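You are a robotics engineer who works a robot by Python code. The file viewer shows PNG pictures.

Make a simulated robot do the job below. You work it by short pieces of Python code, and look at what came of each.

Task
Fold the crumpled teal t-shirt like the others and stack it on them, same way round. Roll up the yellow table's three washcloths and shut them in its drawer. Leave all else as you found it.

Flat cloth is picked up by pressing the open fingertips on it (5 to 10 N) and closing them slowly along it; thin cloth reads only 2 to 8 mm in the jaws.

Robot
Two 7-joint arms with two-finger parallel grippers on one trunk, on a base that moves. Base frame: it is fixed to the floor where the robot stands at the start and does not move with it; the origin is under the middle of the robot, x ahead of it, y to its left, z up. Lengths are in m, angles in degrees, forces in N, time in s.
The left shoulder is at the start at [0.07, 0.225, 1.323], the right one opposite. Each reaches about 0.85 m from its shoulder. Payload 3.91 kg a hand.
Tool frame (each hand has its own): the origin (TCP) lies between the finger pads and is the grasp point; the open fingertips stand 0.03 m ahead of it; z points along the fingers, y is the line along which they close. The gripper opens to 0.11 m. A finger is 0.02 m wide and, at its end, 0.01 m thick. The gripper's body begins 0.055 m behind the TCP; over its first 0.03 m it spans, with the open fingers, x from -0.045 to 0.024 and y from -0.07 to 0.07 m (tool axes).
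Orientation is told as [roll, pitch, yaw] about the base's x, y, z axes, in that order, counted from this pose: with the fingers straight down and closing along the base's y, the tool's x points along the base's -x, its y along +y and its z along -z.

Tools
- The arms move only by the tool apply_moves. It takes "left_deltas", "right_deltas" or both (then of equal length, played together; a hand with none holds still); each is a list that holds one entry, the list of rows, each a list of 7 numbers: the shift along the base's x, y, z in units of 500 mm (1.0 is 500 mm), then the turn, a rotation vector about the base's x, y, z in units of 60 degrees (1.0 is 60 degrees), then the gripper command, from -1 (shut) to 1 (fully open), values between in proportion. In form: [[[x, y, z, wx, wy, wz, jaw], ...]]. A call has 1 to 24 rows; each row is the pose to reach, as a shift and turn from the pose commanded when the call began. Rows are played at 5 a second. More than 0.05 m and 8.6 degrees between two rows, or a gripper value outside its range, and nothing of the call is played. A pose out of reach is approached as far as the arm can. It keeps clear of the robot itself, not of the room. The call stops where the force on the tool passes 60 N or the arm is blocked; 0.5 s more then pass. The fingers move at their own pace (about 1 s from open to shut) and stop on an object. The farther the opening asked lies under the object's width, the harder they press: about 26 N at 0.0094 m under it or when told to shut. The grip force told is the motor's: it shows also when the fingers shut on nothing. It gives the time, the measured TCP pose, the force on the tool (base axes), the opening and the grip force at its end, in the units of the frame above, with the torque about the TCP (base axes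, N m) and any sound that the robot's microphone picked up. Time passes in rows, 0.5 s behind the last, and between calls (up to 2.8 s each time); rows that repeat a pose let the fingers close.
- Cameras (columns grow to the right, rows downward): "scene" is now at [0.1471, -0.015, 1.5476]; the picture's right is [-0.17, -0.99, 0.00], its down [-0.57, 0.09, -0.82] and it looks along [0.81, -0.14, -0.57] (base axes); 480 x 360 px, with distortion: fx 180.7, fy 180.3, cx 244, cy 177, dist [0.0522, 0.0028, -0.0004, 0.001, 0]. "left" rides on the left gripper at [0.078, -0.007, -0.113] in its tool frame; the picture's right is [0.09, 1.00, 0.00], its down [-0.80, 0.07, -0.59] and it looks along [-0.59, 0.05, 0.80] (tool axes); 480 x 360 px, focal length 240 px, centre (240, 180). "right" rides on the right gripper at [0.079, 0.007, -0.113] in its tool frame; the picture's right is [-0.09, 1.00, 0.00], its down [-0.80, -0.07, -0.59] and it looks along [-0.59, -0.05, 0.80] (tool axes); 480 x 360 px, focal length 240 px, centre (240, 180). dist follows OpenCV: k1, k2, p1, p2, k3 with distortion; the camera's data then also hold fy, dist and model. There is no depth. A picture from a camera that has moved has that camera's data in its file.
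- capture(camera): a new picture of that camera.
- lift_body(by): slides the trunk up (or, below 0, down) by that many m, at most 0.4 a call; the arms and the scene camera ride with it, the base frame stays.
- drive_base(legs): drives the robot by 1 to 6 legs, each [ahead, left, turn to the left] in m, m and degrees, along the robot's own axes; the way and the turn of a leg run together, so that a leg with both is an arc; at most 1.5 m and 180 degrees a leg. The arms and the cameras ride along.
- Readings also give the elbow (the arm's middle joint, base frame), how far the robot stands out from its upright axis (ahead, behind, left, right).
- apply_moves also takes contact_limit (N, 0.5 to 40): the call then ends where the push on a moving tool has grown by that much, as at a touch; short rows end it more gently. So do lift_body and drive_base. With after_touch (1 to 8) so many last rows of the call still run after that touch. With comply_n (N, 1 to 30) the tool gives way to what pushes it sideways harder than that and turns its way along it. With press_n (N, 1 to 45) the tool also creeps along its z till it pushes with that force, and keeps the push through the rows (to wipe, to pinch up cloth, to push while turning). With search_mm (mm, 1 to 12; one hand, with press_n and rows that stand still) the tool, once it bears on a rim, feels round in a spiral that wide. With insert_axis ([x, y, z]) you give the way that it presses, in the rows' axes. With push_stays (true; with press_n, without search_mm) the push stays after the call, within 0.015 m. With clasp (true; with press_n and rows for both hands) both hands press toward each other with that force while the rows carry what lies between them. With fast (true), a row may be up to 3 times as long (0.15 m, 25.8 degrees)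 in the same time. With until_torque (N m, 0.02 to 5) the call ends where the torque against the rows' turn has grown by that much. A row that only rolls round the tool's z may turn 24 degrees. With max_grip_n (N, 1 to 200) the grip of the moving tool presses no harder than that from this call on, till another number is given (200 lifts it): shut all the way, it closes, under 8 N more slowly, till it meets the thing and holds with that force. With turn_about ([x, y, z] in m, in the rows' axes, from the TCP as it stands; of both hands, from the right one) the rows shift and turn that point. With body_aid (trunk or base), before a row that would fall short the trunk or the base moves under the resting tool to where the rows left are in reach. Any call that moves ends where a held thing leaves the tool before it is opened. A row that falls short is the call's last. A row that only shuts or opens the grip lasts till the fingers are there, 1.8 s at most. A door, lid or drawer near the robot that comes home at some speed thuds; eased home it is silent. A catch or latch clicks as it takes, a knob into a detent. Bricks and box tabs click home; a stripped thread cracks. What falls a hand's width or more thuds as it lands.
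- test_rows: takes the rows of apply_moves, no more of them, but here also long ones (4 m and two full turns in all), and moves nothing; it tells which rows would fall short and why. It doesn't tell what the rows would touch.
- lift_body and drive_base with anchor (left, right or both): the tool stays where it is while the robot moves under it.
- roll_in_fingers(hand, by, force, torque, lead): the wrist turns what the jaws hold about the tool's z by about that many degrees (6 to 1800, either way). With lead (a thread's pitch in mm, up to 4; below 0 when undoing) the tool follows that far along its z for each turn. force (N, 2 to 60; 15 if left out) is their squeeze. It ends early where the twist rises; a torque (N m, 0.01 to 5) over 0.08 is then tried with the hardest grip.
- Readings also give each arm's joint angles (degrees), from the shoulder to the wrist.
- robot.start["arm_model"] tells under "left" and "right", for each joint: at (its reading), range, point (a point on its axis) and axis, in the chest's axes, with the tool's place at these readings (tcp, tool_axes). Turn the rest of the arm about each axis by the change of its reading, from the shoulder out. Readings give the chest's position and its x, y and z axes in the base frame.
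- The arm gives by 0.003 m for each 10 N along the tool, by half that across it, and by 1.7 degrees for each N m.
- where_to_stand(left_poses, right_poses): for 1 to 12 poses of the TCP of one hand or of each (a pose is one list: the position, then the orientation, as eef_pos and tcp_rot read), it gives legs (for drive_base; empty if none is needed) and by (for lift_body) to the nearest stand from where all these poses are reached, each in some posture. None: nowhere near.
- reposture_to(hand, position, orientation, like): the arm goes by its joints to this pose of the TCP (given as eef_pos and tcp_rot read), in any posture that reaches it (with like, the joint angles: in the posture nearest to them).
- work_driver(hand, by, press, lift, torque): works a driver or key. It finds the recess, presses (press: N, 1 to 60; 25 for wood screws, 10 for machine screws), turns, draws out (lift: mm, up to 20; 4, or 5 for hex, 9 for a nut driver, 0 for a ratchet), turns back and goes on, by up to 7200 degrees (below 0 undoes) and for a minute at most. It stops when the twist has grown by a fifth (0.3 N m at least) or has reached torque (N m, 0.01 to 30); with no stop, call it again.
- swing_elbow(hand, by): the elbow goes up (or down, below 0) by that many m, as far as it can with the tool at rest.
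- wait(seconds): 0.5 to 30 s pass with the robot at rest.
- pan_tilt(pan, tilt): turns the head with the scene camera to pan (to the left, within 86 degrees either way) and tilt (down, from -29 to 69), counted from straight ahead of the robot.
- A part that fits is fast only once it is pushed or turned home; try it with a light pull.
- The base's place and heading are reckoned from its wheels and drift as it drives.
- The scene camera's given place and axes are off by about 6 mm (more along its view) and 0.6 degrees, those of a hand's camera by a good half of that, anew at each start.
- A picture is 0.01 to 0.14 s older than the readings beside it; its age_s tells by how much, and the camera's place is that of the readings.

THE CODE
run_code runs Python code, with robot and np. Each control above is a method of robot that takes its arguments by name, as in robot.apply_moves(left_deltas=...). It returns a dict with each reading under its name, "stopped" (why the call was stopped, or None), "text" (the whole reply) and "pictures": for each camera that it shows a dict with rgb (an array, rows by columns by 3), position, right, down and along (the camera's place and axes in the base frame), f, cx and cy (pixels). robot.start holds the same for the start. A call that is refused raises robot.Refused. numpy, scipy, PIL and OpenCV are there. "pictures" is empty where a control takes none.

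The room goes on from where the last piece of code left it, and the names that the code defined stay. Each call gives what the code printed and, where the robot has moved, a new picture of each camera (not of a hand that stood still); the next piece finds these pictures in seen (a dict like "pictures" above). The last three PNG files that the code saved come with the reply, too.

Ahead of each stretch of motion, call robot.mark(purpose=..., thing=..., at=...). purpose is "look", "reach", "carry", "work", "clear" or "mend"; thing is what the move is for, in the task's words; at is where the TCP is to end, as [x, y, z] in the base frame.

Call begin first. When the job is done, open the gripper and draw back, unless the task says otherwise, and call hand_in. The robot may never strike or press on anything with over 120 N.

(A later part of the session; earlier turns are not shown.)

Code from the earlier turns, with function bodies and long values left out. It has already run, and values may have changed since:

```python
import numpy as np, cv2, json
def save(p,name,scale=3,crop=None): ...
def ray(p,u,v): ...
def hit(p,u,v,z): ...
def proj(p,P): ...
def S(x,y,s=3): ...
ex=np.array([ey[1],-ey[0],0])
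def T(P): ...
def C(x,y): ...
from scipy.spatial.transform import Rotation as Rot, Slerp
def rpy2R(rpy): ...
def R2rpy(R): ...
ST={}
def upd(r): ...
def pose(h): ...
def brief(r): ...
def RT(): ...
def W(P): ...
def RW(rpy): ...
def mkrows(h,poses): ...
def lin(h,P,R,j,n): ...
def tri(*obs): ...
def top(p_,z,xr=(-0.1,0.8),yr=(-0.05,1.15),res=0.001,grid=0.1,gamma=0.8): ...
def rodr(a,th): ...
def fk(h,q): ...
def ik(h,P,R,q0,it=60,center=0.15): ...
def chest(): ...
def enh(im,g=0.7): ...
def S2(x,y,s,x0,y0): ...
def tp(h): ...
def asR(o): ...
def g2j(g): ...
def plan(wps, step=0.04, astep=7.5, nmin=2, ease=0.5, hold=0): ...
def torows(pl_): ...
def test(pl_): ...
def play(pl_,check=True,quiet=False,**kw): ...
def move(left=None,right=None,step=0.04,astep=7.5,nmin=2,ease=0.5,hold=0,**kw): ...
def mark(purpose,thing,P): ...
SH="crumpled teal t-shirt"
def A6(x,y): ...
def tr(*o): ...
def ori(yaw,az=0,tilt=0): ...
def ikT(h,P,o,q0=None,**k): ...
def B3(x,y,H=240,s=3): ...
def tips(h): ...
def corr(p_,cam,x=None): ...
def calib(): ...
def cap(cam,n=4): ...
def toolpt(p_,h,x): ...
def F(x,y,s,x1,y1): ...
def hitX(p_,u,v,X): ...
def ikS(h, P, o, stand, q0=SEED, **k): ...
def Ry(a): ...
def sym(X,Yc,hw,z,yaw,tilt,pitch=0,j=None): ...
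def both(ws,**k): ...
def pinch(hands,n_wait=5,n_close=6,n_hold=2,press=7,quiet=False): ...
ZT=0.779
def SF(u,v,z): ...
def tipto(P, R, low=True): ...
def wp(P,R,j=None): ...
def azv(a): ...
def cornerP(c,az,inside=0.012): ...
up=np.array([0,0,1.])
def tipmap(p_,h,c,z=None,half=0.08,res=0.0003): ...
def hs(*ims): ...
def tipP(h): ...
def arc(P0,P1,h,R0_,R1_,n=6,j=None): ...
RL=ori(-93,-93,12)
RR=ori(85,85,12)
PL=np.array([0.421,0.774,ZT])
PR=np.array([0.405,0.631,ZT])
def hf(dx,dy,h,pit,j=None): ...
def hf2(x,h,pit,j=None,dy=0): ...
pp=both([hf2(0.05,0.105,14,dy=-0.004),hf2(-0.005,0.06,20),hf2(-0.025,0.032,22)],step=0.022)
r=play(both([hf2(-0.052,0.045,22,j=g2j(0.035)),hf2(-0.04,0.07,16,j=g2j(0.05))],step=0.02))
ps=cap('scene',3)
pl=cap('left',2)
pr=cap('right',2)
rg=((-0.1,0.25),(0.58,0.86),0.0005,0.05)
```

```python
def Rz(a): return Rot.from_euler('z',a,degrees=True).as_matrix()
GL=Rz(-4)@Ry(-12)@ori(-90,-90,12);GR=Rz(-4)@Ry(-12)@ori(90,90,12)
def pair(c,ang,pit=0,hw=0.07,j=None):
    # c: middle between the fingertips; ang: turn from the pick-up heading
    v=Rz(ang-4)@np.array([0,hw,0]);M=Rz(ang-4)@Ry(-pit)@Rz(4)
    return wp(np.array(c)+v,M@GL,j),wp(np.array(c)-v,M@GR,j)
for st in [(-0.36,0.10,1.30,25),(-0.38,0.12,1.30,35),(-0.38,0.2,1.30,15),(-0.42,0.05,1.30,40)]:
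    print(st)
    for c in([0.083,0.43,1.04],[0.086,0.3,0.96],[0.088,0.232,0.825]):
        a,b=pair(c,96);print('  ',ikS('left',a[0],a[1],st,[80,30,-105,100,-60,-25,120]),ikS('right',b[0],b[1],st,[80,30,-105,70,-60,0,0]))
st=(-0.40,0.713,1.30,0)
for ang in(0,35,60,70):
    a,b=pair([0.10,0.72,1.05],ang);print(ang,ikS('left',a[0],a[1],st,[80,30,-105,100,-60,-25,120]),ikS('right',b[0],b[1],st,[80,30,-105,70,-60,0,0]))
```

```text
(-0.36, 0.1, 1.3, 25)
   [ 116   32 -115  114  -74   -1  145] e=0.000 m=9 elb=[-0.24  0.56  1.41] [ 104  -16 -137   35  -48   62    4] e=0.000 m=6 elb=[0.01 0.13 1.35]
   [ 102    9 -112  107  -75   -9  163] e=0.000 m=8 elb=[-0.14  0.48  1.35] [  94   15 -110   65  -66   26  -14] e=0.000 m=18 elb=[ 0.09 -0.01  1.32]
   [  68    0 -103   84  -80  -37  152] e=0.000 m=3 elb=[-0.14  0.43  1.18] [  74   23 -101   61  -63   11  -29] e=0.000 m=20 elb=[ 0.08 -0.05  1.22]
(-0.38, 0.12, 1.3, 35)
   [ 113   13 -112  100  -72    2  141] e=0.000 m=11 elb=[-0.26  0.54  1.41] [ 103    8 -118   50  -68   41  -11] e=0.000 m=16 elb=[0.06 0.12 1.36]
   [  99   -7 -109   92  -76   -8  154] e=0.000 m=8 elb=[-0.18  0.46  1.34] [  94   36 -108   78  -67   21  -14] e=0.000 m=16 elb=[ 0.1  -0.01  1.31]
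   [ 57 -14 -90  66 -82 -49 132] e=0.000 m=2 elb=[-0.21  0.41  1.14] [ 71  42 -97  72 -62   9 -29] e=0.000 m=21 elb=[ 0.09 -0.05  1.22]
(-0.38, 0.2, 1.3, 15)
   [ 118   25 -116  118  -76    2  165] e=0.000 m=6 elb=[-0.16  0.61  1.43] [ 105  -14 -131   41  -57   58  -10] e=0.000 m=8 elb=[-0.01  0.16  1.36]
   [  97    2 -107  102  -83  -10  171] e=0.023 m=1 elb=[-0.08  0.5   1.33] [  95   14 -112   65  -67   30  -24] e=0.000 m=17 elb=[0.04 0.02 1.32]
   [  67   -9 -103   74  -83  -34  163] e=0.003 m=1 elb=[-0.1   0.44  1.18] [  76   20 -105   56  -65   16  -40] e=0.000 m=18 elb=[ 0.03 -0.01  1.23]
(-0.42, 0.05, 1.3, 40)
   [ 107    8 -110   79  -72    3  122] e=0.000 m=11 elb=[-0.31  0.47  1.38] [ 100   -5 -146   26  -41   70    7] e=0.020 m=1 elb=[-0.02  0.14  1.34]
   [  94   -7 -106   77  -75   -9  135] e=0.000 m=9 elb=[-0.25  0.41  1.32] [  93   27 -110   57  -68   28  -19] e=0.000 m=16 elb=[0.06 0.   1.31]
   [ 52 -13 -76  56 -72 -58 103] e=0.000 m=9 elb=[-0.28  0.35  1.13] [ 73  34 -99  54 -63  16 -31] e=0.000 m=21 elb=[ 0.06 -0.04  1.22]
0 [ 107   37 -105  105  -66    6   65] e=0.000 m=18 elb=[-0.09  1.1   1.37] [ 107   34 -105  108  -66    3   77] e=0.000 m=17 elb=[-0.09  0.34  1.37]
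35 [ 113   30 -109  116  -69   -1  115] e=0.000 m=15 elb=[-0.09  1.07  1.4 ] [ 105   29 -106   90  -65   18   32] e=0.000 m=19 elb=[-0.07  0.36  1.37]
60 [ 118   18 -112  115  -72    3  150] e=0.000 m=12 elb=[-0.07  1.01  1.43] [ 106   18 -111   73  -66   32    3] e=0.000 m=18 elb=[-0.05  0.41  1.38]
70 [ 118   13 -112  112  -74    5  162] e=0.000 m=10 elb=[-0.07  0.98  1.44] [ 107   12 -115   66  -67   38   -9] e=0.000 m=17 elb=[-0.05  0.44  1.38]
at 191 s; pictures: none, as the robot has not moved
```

```python
ZT=0.78
PL=np.array([-0.0225,0.798,ZT+0.004]);PR=np.array([-0.0335,0.659,ZT+0.004])
mark("reach",SH,PL)
r=move(left=[wp(PL+0.025*up,GL,g2j(0.046)),wp(PL+0.004*up,GL)],right=[wp(PR+0.025*up,GR,g2j(0.046)),wp(PR+0.004*up,GR)],step=0.015,quiet=True)
r=pinch(['left','right'],n_wait=5,n_close=7,n_hold=6,press=8)
c0=(PL+PR)/2
mark("carry",SH,c0+[0.02,0,0.1])
r=play(both([pair(c0+[0.003,0,0.03],0),pair(c0+[0.018,0,0.075],0,-4)],step=0.02))
pl=cap('left',2);pr=cap('right',2)
save(np.hstack([enh(pl['rgb'][0:215,150:400]),enh(pr['rgb'][0:215,80:330])]),'b.png',3)
```

```text
t=198.9 stop=None
 l pos=[-0.026  0.803  0.817] rot=[ 12.5 -12.  -96.9] F=[1.9 0.5 8.9] gap=0.0078 gf=19.8 q=[  82   44 -112  121  -52  -25   62] elb=[-0.11  1.13  1.17]
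 r pos=[-0.038  0.655  0.817] rot=[-12.6 -11.9  88.6] F=[1.6 0.  8.4] gap=0.0061 gf=14.6 q=[  87   34 -117  121  -52  -28   82] elb=[-0.07  0.34  1.18]
  | left joints allow a turn about the tool's z of: [250.0, -120.0]
  | right joints allow a turn about the tool's z of: [100.0, -270.0]
t=200.2 stop=None
 l pos=[-0.01   0.806  0.887] rot=[  7.6 -11.8 -95.4] F=[ 0.9 -0.5 -0.5] gap=0.0075 gf=19.3 q=[  91   45 -104  123  -65  -10   70] elb=[-0.11  1.13  1.2 ]
 r pos=[-0.021  0.652  0.887] rot=[ -7.9 -11.9  87.6] F=[ 0.1  1.3 -1.3] gap=0.0048 gf=25.5 q=[  96   36 -110  124  -62  -12   87] elb=[-0.08  0.33  1.23]
  | left joints allow a turn about the tool's z of: [250.0, -100.0]
  | right joints allow a turn about the tool's z of: [90.0, -270.0]
at 200 s; pictures: scene, right, left, b.png
```

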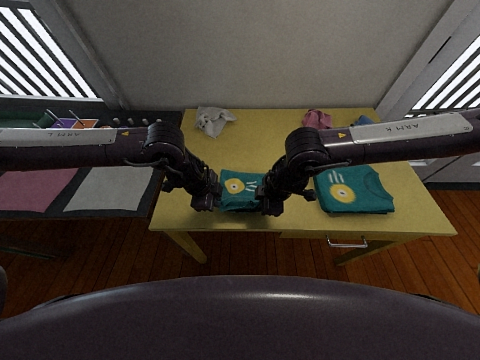

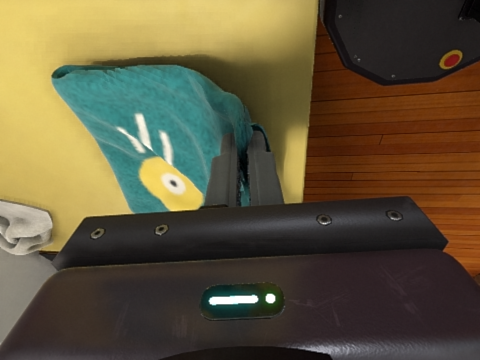

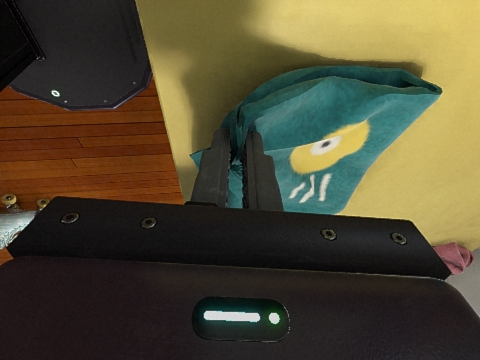

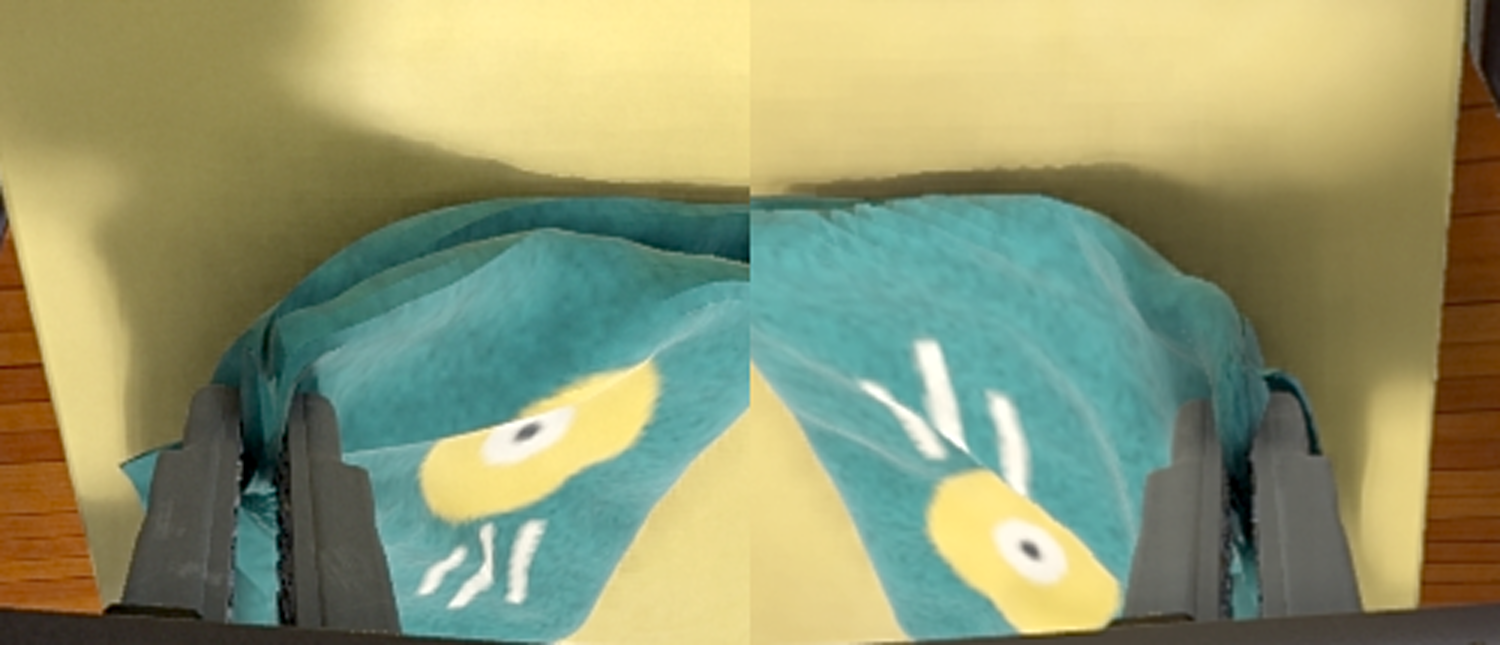

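```python
pp=both([pair([0.06,0.725,0.925],0,-8),pair([0.13,0.722,0.985],0,-12)],step=0.025);print(test(pp))
mark("carry",SH,[0.083,0.43,1.06])
r=play(pp,quiet=True)
r=upd(robot.lift_body(by=0.09));brief(r)
pp=both([pair([0.135,0.735,1.07],32,-16),pair([0.135,0.75,1.06],64,-18)],astep=6);t=test(pp);print(t)
r=play(pp)
```

```text
every row is in reach
t=204.8 stop=None
 l pos=[0.136 0.798 1.105] rot=[  0.3 -11.8 -94.1] F=[ 0.1  0.5 -0.7] gap=0.0075 gf=18.6 q=[ 112   27 -110   87  -70   26   58] elb=[-0.08  1.06  1.4 ]
 r pos=[0.125 0.646 1.105] rot=[ -0.1 -11.8  86.2] F=[-0.8  0.7 -0.1] gap=0.0048 gf=25.8 q=[ 111   27 -107   90  -71   22   70] elb=[-0.07  0.37  1.39]
right hand would fall short: row 10, 11, 12 (row 10: joint 3 at its end (1 is at the shoulder); short by 0.008 m and 4.0 degrees; another posture of the arm reaches the last pose; with body_aid the robot looks for a place from which the rows are in reach)
NOT RUN: right hand would fall short: row 10, 11, 12 (row 10: joint 3 at its end (1 is at the shoulder); short by 0.008 m and 4.0 degrees; another posture of the arm reaches the last pose; with body_aid the robot looks for a place from which the rows are in reach)
Traceback (most recent call last):
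  File "code56", line 7, in <module>
    r=play(pp)
  File "code11", line 33, in play
    if 'fall short' in t and 'would fall short' in t: print('NOT RUN:',t);raise RuntimeError('short')
                                                                          ^^^^^^^^^^^^^^^^^^^^^^^^^^^
RuntimeError: short
at 205 s; pictures: scene, right, left
```

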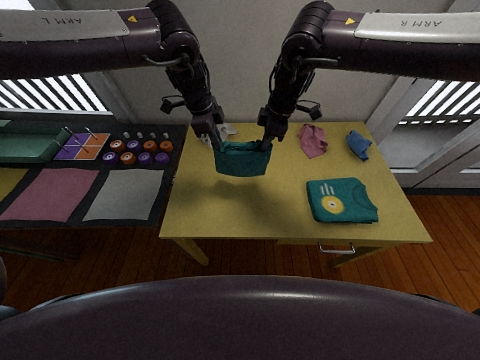

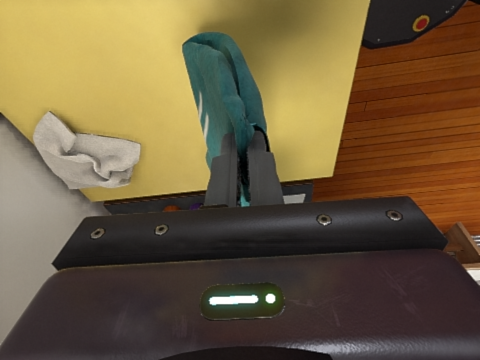

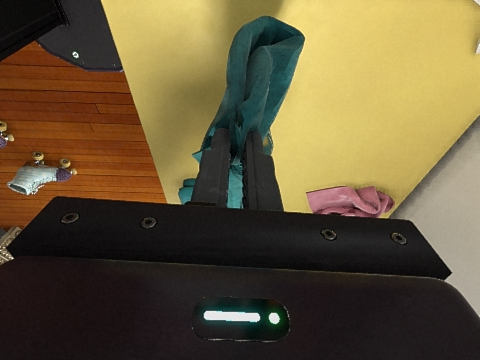

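```python
def stand():
    c=T(np.array(ST['chest position']));return (c[0],c[1],c[2],ST['robot x, y, heading'][2]-np.degrees(np.arctan2(ex[1],ex[0])))
def rel(w,st):
    cur=stand();M=Rz(cur[3]-st[3]);return (M@(np.array(w[0])-np.array(st[:3]))+np.array(cur[:3]),M@w[1],w[2])
def lay(pit): return [pair([0.083,0.43,1.05],96,pit),pair([0.084,0.38,0.99],96,pit),pair([0.086,0.3,0.92],96,pit),pair([0.088,0.232,0.835],96,pit)]
print(stand())
for st in [(-0.36,0.14,1.30,30),(-0.34,0.16,1.30,30),(-0.34,0.12,1.30,35),(-0.36,0.2,1.3,20),(-0.36,0.10,1.3,35)]:
  for pit in(-12,-24):
    ws=[(rel(a,st),rel(b,st)) for a,b in lay(pit)]
    mid=pair([0.11,0.713,1.07],(96-st[3])/2,pit)
    print(st,pit,test(both([mid]+ws))[:230])
```

```text
(np.float64(-0.39614882400580637), np.float64(0.7124363495380804), np.float64(1.2983), np.float64(-0.037435123034029516))
(-0.36, 0.14, 1.3, 30) -12 every row is in reach
(-0.36, 0.14, 1.3, 30) -24 right hand would fall short: row 9, 10, 11, 12, 13 (row 9: joint 3 at its end (1 is at the shoulder); short by 0.028 m and 8.0 degrees; another posture of the arm reaches the last pose; with body_aid the robot looks for a place fr
(-0.34, 0.16, 1.3, 30) -12 every row is in reach
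(-0.34, 0.16, 1.3, 30) -24 right hand would fall short: row 9, 10, 11, 12 (row 9: joint 3 at its end (1 is at the shoulder); short by 0.013 m and 5.0 degrees; another posture of the arm reaches the last pose; with body_aid the robot looks for a place from w
(-0.34, 0.12, 1.3, 35) -12 every row is in reach
(-0.34, 0.12, 1.3, 35) -24 right hand would fall short: row 9, 10, 11, 12 (row 9: joint 3 at its end (1 is at the shoulder); short by 0.02 m and 7.0 degrees; another posture of the arm reaches the last pose; with body_aid the robot looks for a place from wh
(-0.36, 0.2, 1.3, 20) -12 every row is in reach
(-0.36, 0.2, 1.3, 20) -24 right hand would fall short: row 9, 10, 11, 12, 13, 14 (row 9: joint 3 at its end (1 is at the shoulder); short by 0.018 m and 5.0 degrees; another posture of the arm reaches the last pose; with body_aid the robot looks for a plac
(-0.36, 0.1, 1.3, 35) -12 right hand would fall short: row 10 (row 10: joint 3 at its end (1 is at the shoulder); short by 0.005 m and 2.0 degrees; another posture of the arm reaches the last pose; with body_aid the robot looks for a place from which the r
(-0.36, 0.1, 1.3, 35) -24 right hand would fall short: row 8, 9, 10, 11, 12, 13 (row 8: joint 3 at its end (1 is at the shoulder); short by 0.007 m and 2.0 degrees; another posture of the arm reaches the last pose; with body_aid the robot looks for a place
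at 206 s; pictures: scene
```

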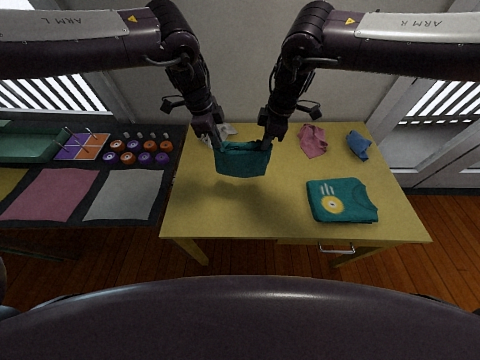

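```python
st=(-0.35,0.17,1.298,26)
def legto(X,Y,hd):
    cur=stand();th=hd-cur[3];d=Rz(-(cur[3]+th/2))@np.array([X-cur[0],Y-cur[1],0]);k=np.sinc(np.radians(th)/2/np.pi)
    return [float(d[0]/k),float(d[1]/k),float(th)]
a,b=pair([0.083,0.43,1.07],96,-12)
pp=both([pair([0.11,0.725,1.073],35,-12),(rel(a,st),rel(b,st))],astep=6);print(test(pp))
mark("carry",SH,[0.083,0.43,1.07])
r=play(pp,quiet=True)
lg=legto(st[0],st[1],st[3]);print(lg)
r=upd(robot.drive_base(legs=[lg]));brief(r);print(stand())
ps=cap('scene',3);pl=cap('left',2);pr=cap('right',2)
rg=((-0.1,0.3),(-0.03,0.55),0.0009,0.05)
hs(*[top(x,0.807,*rg) for x in(ps,pl,pr)]).save('a.png')
```

```text
every row is in reach
[-0.07718800568088907, -0.5444643109156951, 26.03743512303403]
t=214.3 stop=None
 l pos=[0.003 0.431 1.103] rot=[ -0.3 -11.8   2.1] F=[ 2.1  0.6 -0.5] gap=0.0068 gf=16.8 q=[ 116   33 -105  118  -73    8  152] elb=[-0.24  0.64  1.41]
 r pos=[0.155 0.437 1.103] rot=[   0.1  -12.3 -178. ] F=[-0.3 -0.  -1.2] gap=0.0048 gf=26.4 q=[ 113  -12 -136   47  -68   63   -7] elb=[0.02 0.19 1.4 ]
(np.float64(-0.35380387417859765), np.float64(0.17480580239243027), np.float64(1.297), np.float64(25.962564876965967))
at 215 s; pictures: scene, right, left, a.png
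```

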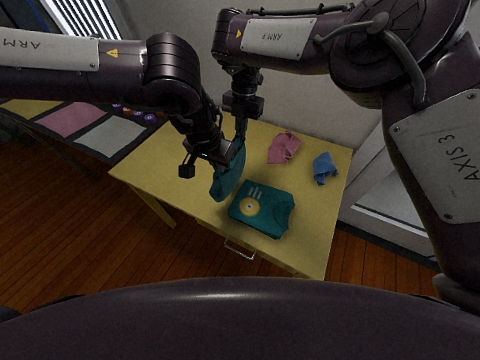

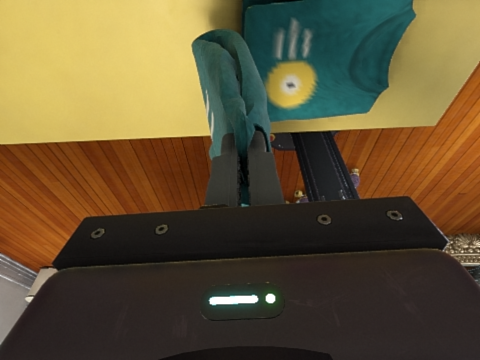

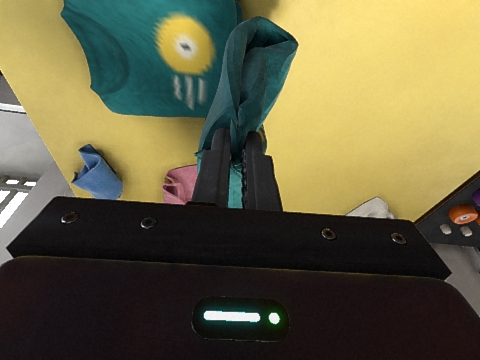

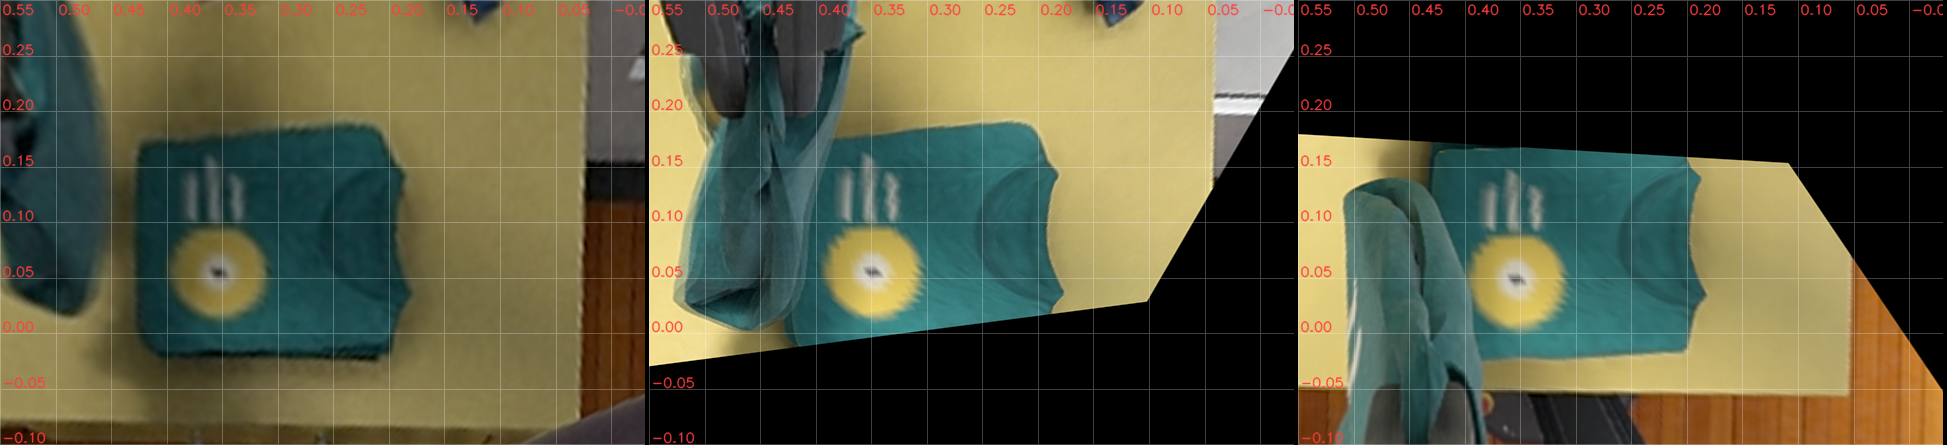

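```python
ws=[pair([0.079,0.408,1.025],96,-12),pair([0.08,0.375,0.993],96,-12),pair([0.082,0.315,0.953],96,-12),pair([0.084,0.265,0.90],96,-12),pair([0.085,0.243,0.86],96,-12)]
pp=both(ws,step=0.02,ease=0.3);print(test(pp))
mark("carry",SH,[0.085,0.23,0.86])
r=play(pp)
ps=cap('scene',3);pl=cap('left',2);pr=cap('right',2)
rg=((-0.08,0.25),(0.12,0.52),0.0007,0.05)
hs(*[top(x,0.822,*rg) for x in(ps,pl,pr)]).save('a.png')
```

```text
every row is in reach
t=219.2 stop=None
 l pos=[0.009 0.24  0.892] rot=[  0.  -11.9   2. ] F=[0.8 0.4 1. ] gap=0.0068 gf=17.4 q=[  85   -5 -113   95  -65  -19  164] elb=[-0.11  0.5   1.26]
 r pos=[0.162 0.247 0.892] rot=[  -0.1  -12.  -178. ] F=[-1.1 -2.6 -1. ] gap=0.0048 gf=25.7 q=[  95   25 -127   79  -58   22  -10] elb=[0.1  0.02 1.31]
  | left joints allow a turn about the tool's z of: [130.0, -20.0]
  | right joints allow a turn about the tool's z of: [190.0, -170.0]
at 219 s; pictures: scene, right, left, a.png
```

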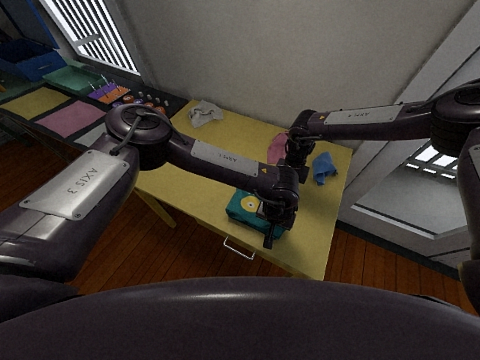

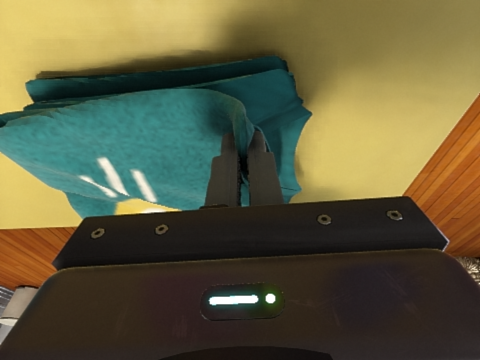

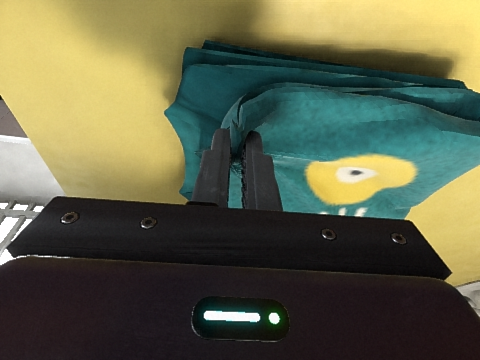

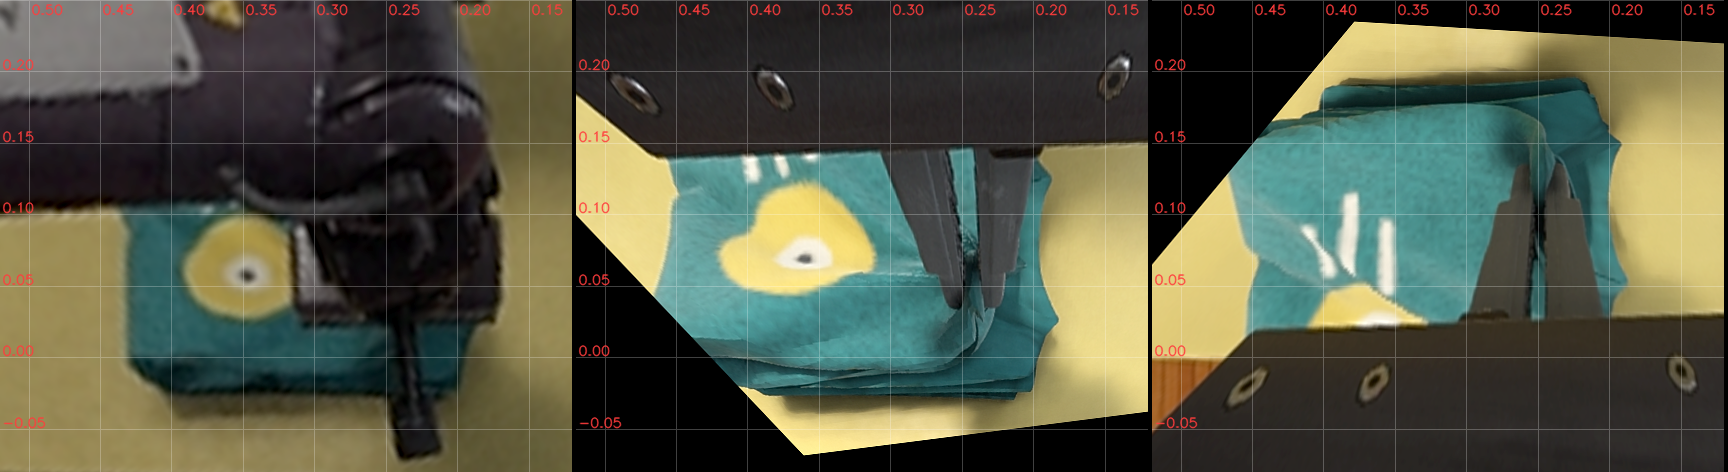

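```python
ws=[pair([0.085,0.231,0.84],96,-8,hw=0.074),pair([0.085,0.224,0.824],96,-4,hw=0.075)]
ws2=[pair([0.085,0.211,0.828],96,-4,hw=0.075,j=g2j(0.034))]
ws3=[pair([0.085,0.19,0.832],96,-6,hw=0.075),pair([0.085,0.17,0.836],96,-8,hw=0.075),pair([0.085,0.165,0.87],96,-12,hw=0.075)]
print(test(both(ws+ws2+ws3)))
mark("carry",SH,[0.085,0.224,0.855])
r=play(both(ws,step=0.012))
mark("clear",SH,[0.085,0.165,0.90])
r=play(both(ws2,nmin=4),quiet=True)
r=play(both(ws3,step=0.015))
ps=cap('scene',3);pl=cap('left',2);pr=cap('right',2)
hs(*[top(x,0.826,*rg) for x in(ps,pl,pr)]).save('a.png')
```

```text
every row is in reach
t=220.5 stop=None
 l pos=[0.005 0.219 0.859] rot=[  8.6 -12.6   0.5] F=[ 3.9  2.9 11. ] gap=0.0071 gf=18.6 q=[  78  -16 -115   83  -72  -24  166] elb=[-0.1   0.44  1.23]
 r pos=[0.166 0.225 0.86 ] rot=[  -8.8  -11.6 -175.8] F=[-3.4  2.1 13.3] gap=0.0051 gf=25.9 q=[  88   34 -124   80  -51   18  -18] elb=[ 0.1  -0.02  1.28]
  | left joints allow a turn about the tool's z of: [50.0, -10.0]
  | right joints allow a turn about the tool's z of: [210.0, -160.0]
t=223.6 stop=None
 l pos=[0.003 0.161 0.9  ] rot=[ -0.3 -11.6   2.1] F=[ 1.2  0.1 -0.4] gap=0.0337 gf=0.1 q=[  75  -15 -104   85  -76  -25  165] elb=[-0.11  0.44  1.22]
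 r pos=[0.166 0.165 0.899] rot=[   0.7  -11.9 -178. ] F=[ 0.1 -0.   0.9] gap=0.0337 gf=0.0 q=[  94   39 -124   88  -64   16  -18] elb=[ 0.1  -0.05  1.3 ]
  | left joints allow a turn about the tool's z of: [90.0, -10.0]
  | right joints allow a turn about the tool's z of: [200.0, -160.0]
at 224 s; pictures: scene, right, left, a.png
```

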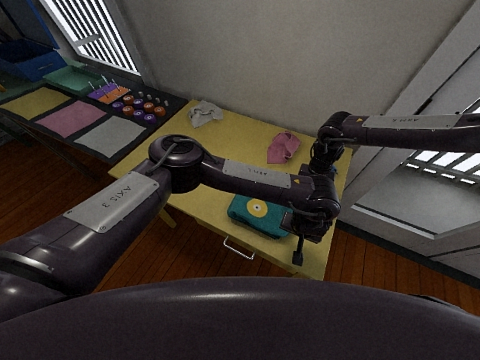

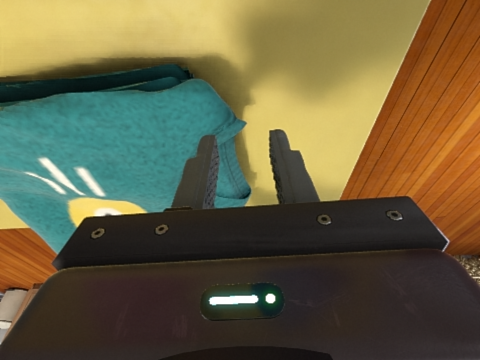

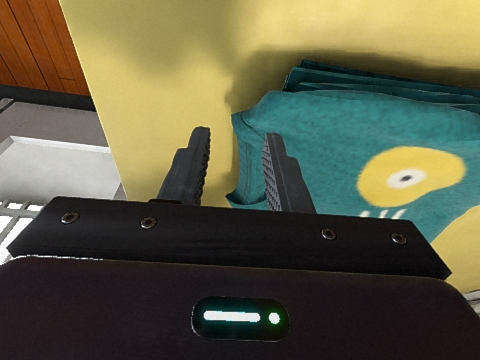

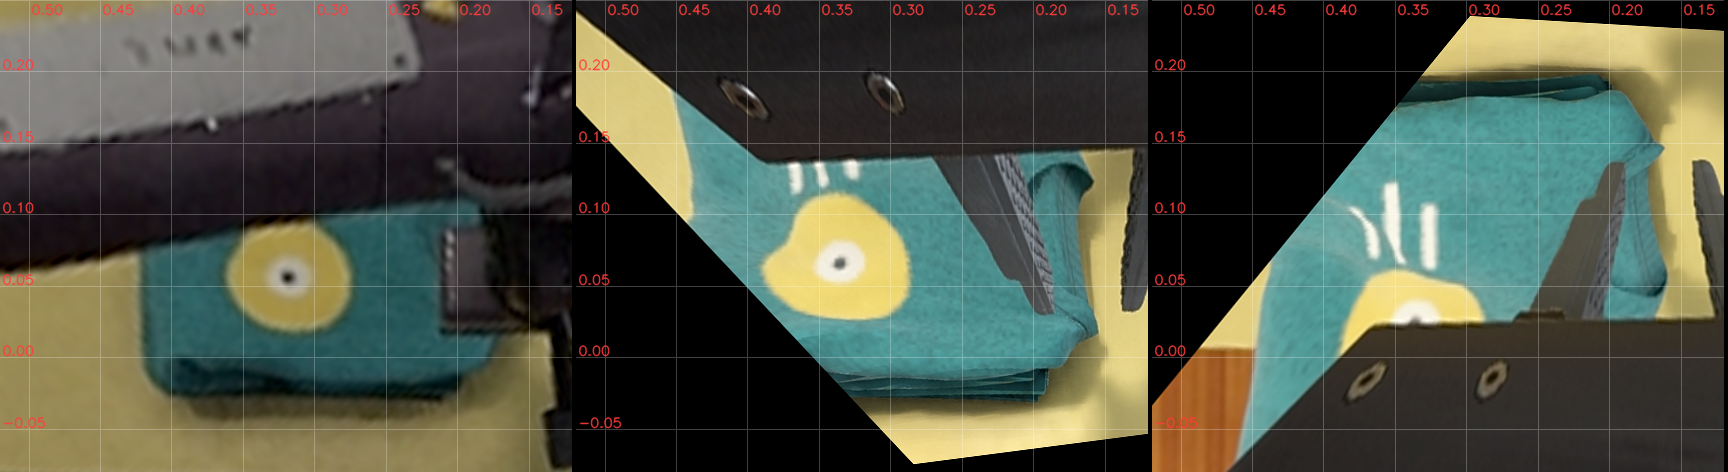

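```python
BL="blue washcloth"
wl=[([0.0,0.22,0.96],ori(-10,-10,15),None),([-0.06,0.50,1.0],ori(-50,-30,20),g2j(0.04))]
wr=[([0.2,0.13,0.95],ori(160,100,10),None),([0.27,0.10,0.96],ori(50,20,25),g2j(0.04))]
pp=plan({'left':wl,'right':wr});print(test(pp))
mark("reach",BL,wr[-1][0])
r=play(pp)
ps=cap('scene',6);pl=cap('left',2);pr=cap('right',3)
hs(top(ps,0.83,(-0.08,0.25),(0.12,0.52),0.0005,0.05),top(pl,0.83,(-0.08,0.25),(0.12,0.52),0.0005,0.05)).save('a.png')
save(enh(pr['rgb'][:220][::-1,::-1]),'b.png',3)
```

```text
every row is in reach
t=228.8 stop=None
 l pos=[-0.06   0.501  1.   ] rot=[  7.  -18.9 -51.2] F=[ 1.2 -0.3  0. ] gap=0.0394 gf=0.1 q=[  95   63 -107  126  -58   -7   73] elb=[-0.37  0.7   1.31]
 r pos=[0.27  0.101 0.96 ] rot=[-13.4 -21.3  52.7] F=[-0.1 -2.8  1.7] gap=0.0398 gf=0.1 q=[  88   68 -106  103  -53  -21   96] elb=[ 0.04 -0.18  1.29]
  | left joints allow a turn about the tool's z of: [250.0, -100.0]
  | right joints allow a turn about the tool's z of: [80.0, -280.0]
at 229 s; pictures: scene, right, left, a.png, b.png
```

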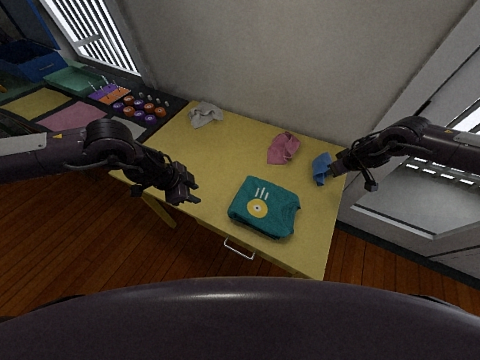

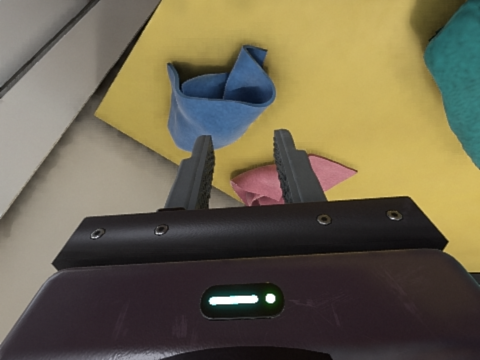

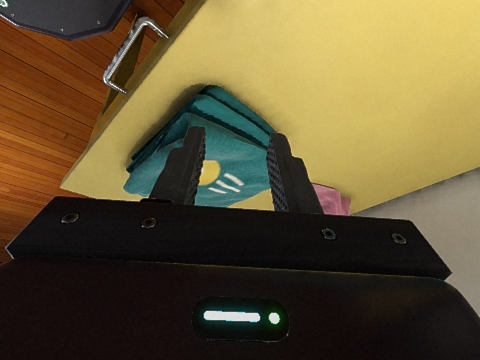

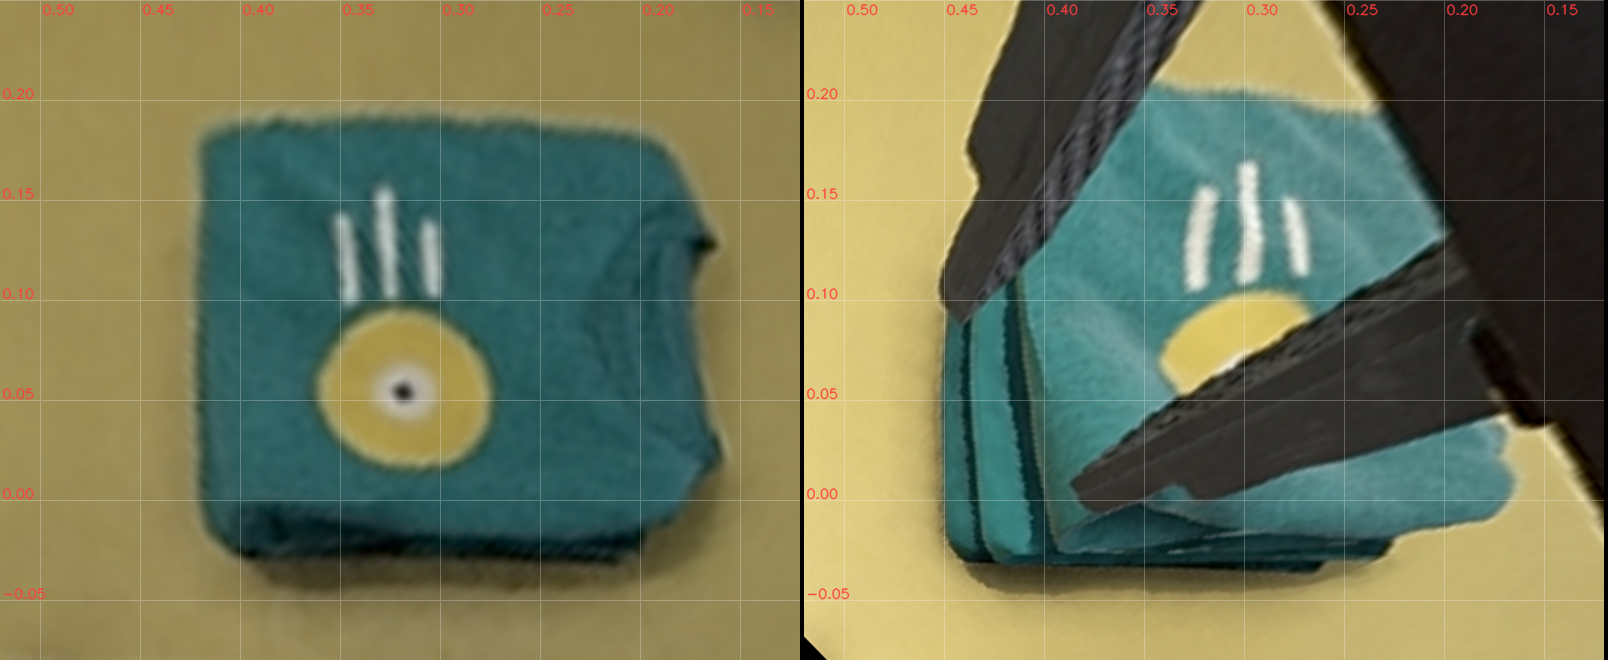

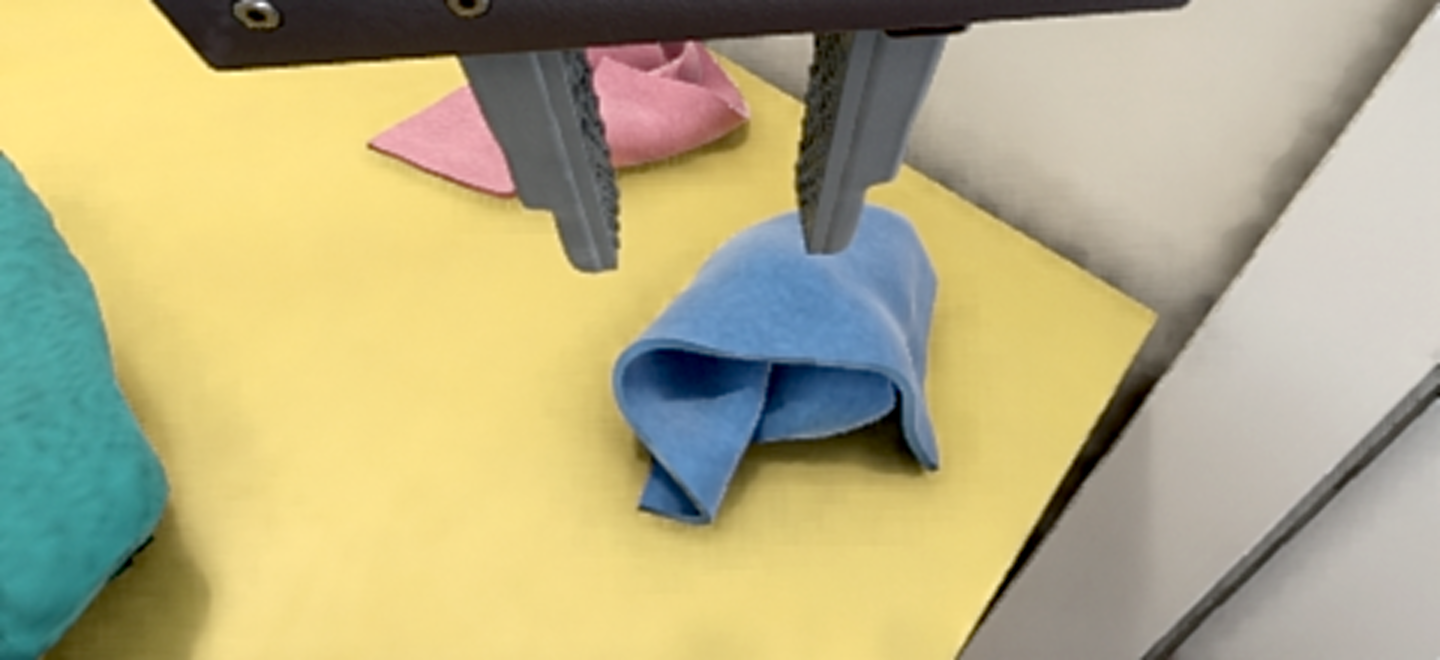

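```python
save(enh(ps['rgb'][120:195,255:345]),'a.png',12)
hs(top(ps,0.782,(0.22,0.62),(0.0,0.45),0.0006,0.05),top(pr,0.782,(0.22,0.62),(0.0,0.45),0.0006,0.05)).save('b.png')
save(enh(pl['rgb'][60:215,100:320][::-1,::-1]),'c.png',5)
```

```text
at 229 s; pictures: a.png, b.png, c.png
```

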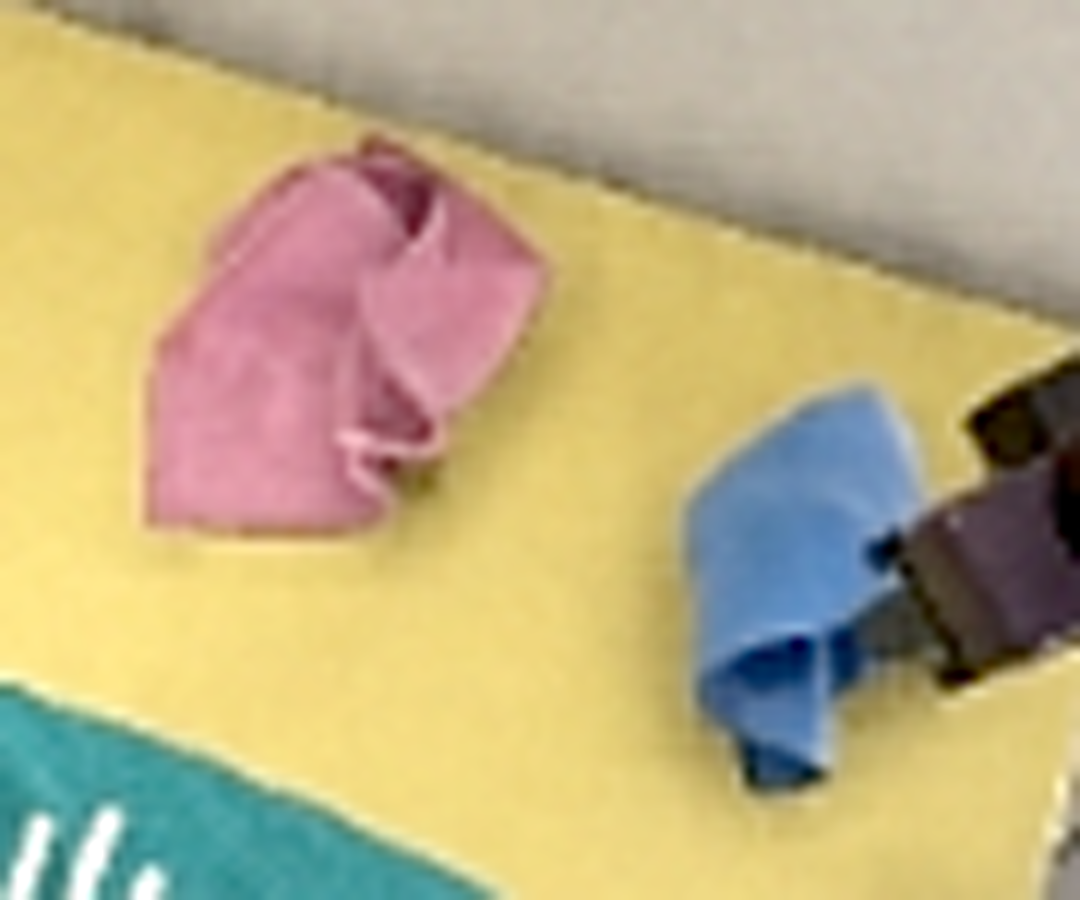

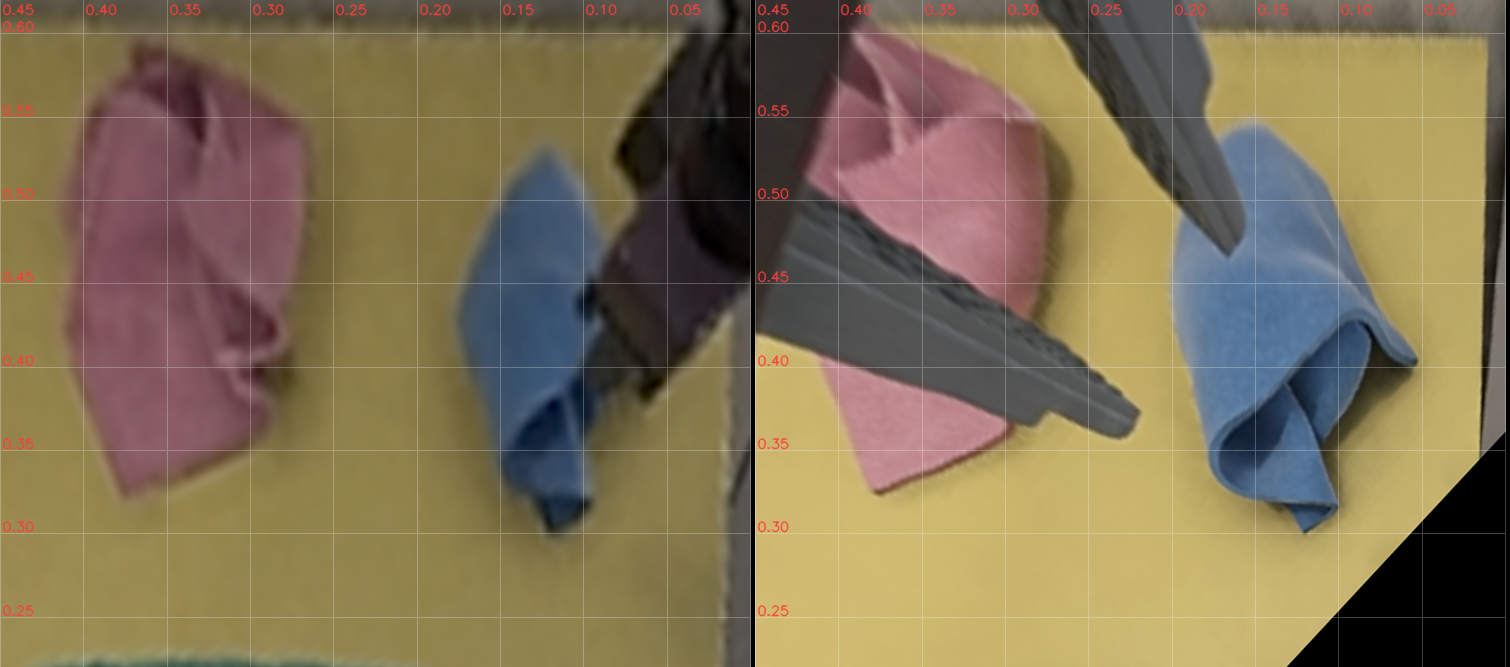

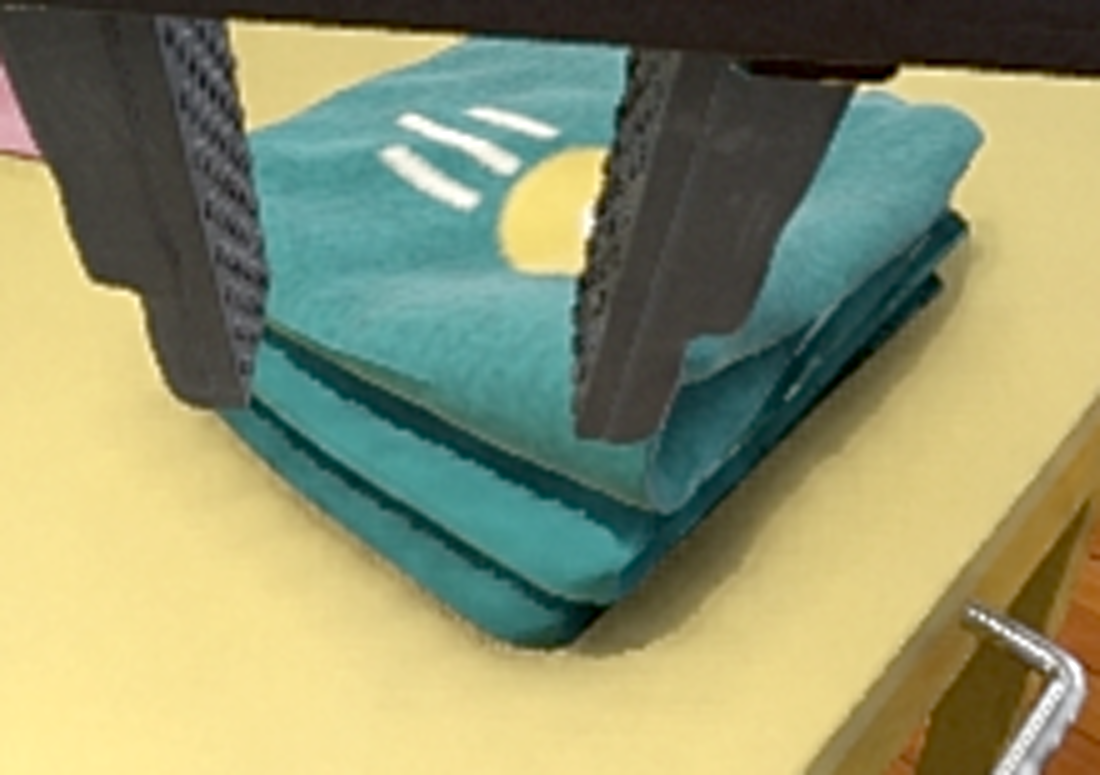

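```python
Rp=ori(-88,-88,10)
pp=plan({'left':[wp([0.068,0.385,0.89],Rp,g2j(0.10)),wp([0.068,0.382,0.85],Rp)]},step=0.03);print(test(pp))
mark("work",SH,[0.068,0.385,0.86])
r=play(pp,quiet=True)
r=move(left=[wp([0.068,0.382,0.82],Rp)],step=0.008,contact_limit=6)
mark("clear",SH,[0.0,0.55,0.96])
r=move(left=[wp([0.066,0.39,0.88],Rp),([0.0,0.55,0.96],ori(-70,-70,35),g2j(0.06))])
pl=cap('left',3);save(enh(pl['rgb'][30:215,100:380][::-1,::-1]),'c.png',5)
```

```text
every row is in reach
t=232.8 stop=stopped in row 4 (left hand): the force on the tool changed by as much as was asked; the commanded pose now lies on the row's line, as far along as the tool got
 l pos=[0.069 0.387 0.863] rot=[  0.   -9.8 -88. ] F=[-0.7  2.1  2.8] gap=0.0996 gf=0.1 q=[  83   12 -116   76  -56    7   42] elb=[-0.15  0.57  1.26]
 r pos=[0.27 0.1  0.96] rot=[-13.3 -21.3  52.7] F=[ 0.6 -0.5 -0.8] gap=0.0398 gf=0.1 q=[  87   68 -106  103  -53  -21   96] elb=[ 0.04 -0.18  1.29]
  | left joints allow a turn about the tool's z of: [230.0, -150.0]
  | stopped in row 4 (left hand): the force on the tool changed by as much as was asked; the commanded pose now lies on the row's line, as far along as the tool got
t=234.8 stop=None
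 l pos=[-0.001  0.55   0.959] rot=[  0.4 -35.  -70.1] F=[0.8 1.3 1. ] gap=0.0595 gf=0.1 q=[  86   56 -106   93  -50   26   35] elb=[-0.33  0.7   1.28]
 r pos=[0.27 0.1  0.96] rot=[-13.3 -21.3  52.7] F=[-0.8 -0.   0.5] gap=0.0398 gf=0.1 q=[  87   68 -106  103  -53  -21   96] elb=[ 0.04 -0.19  1.29]
  | left joints allow a turn about the tool's z of: [220.0, -140.0]
at 235 s; pictures: scene, left, c.png
```

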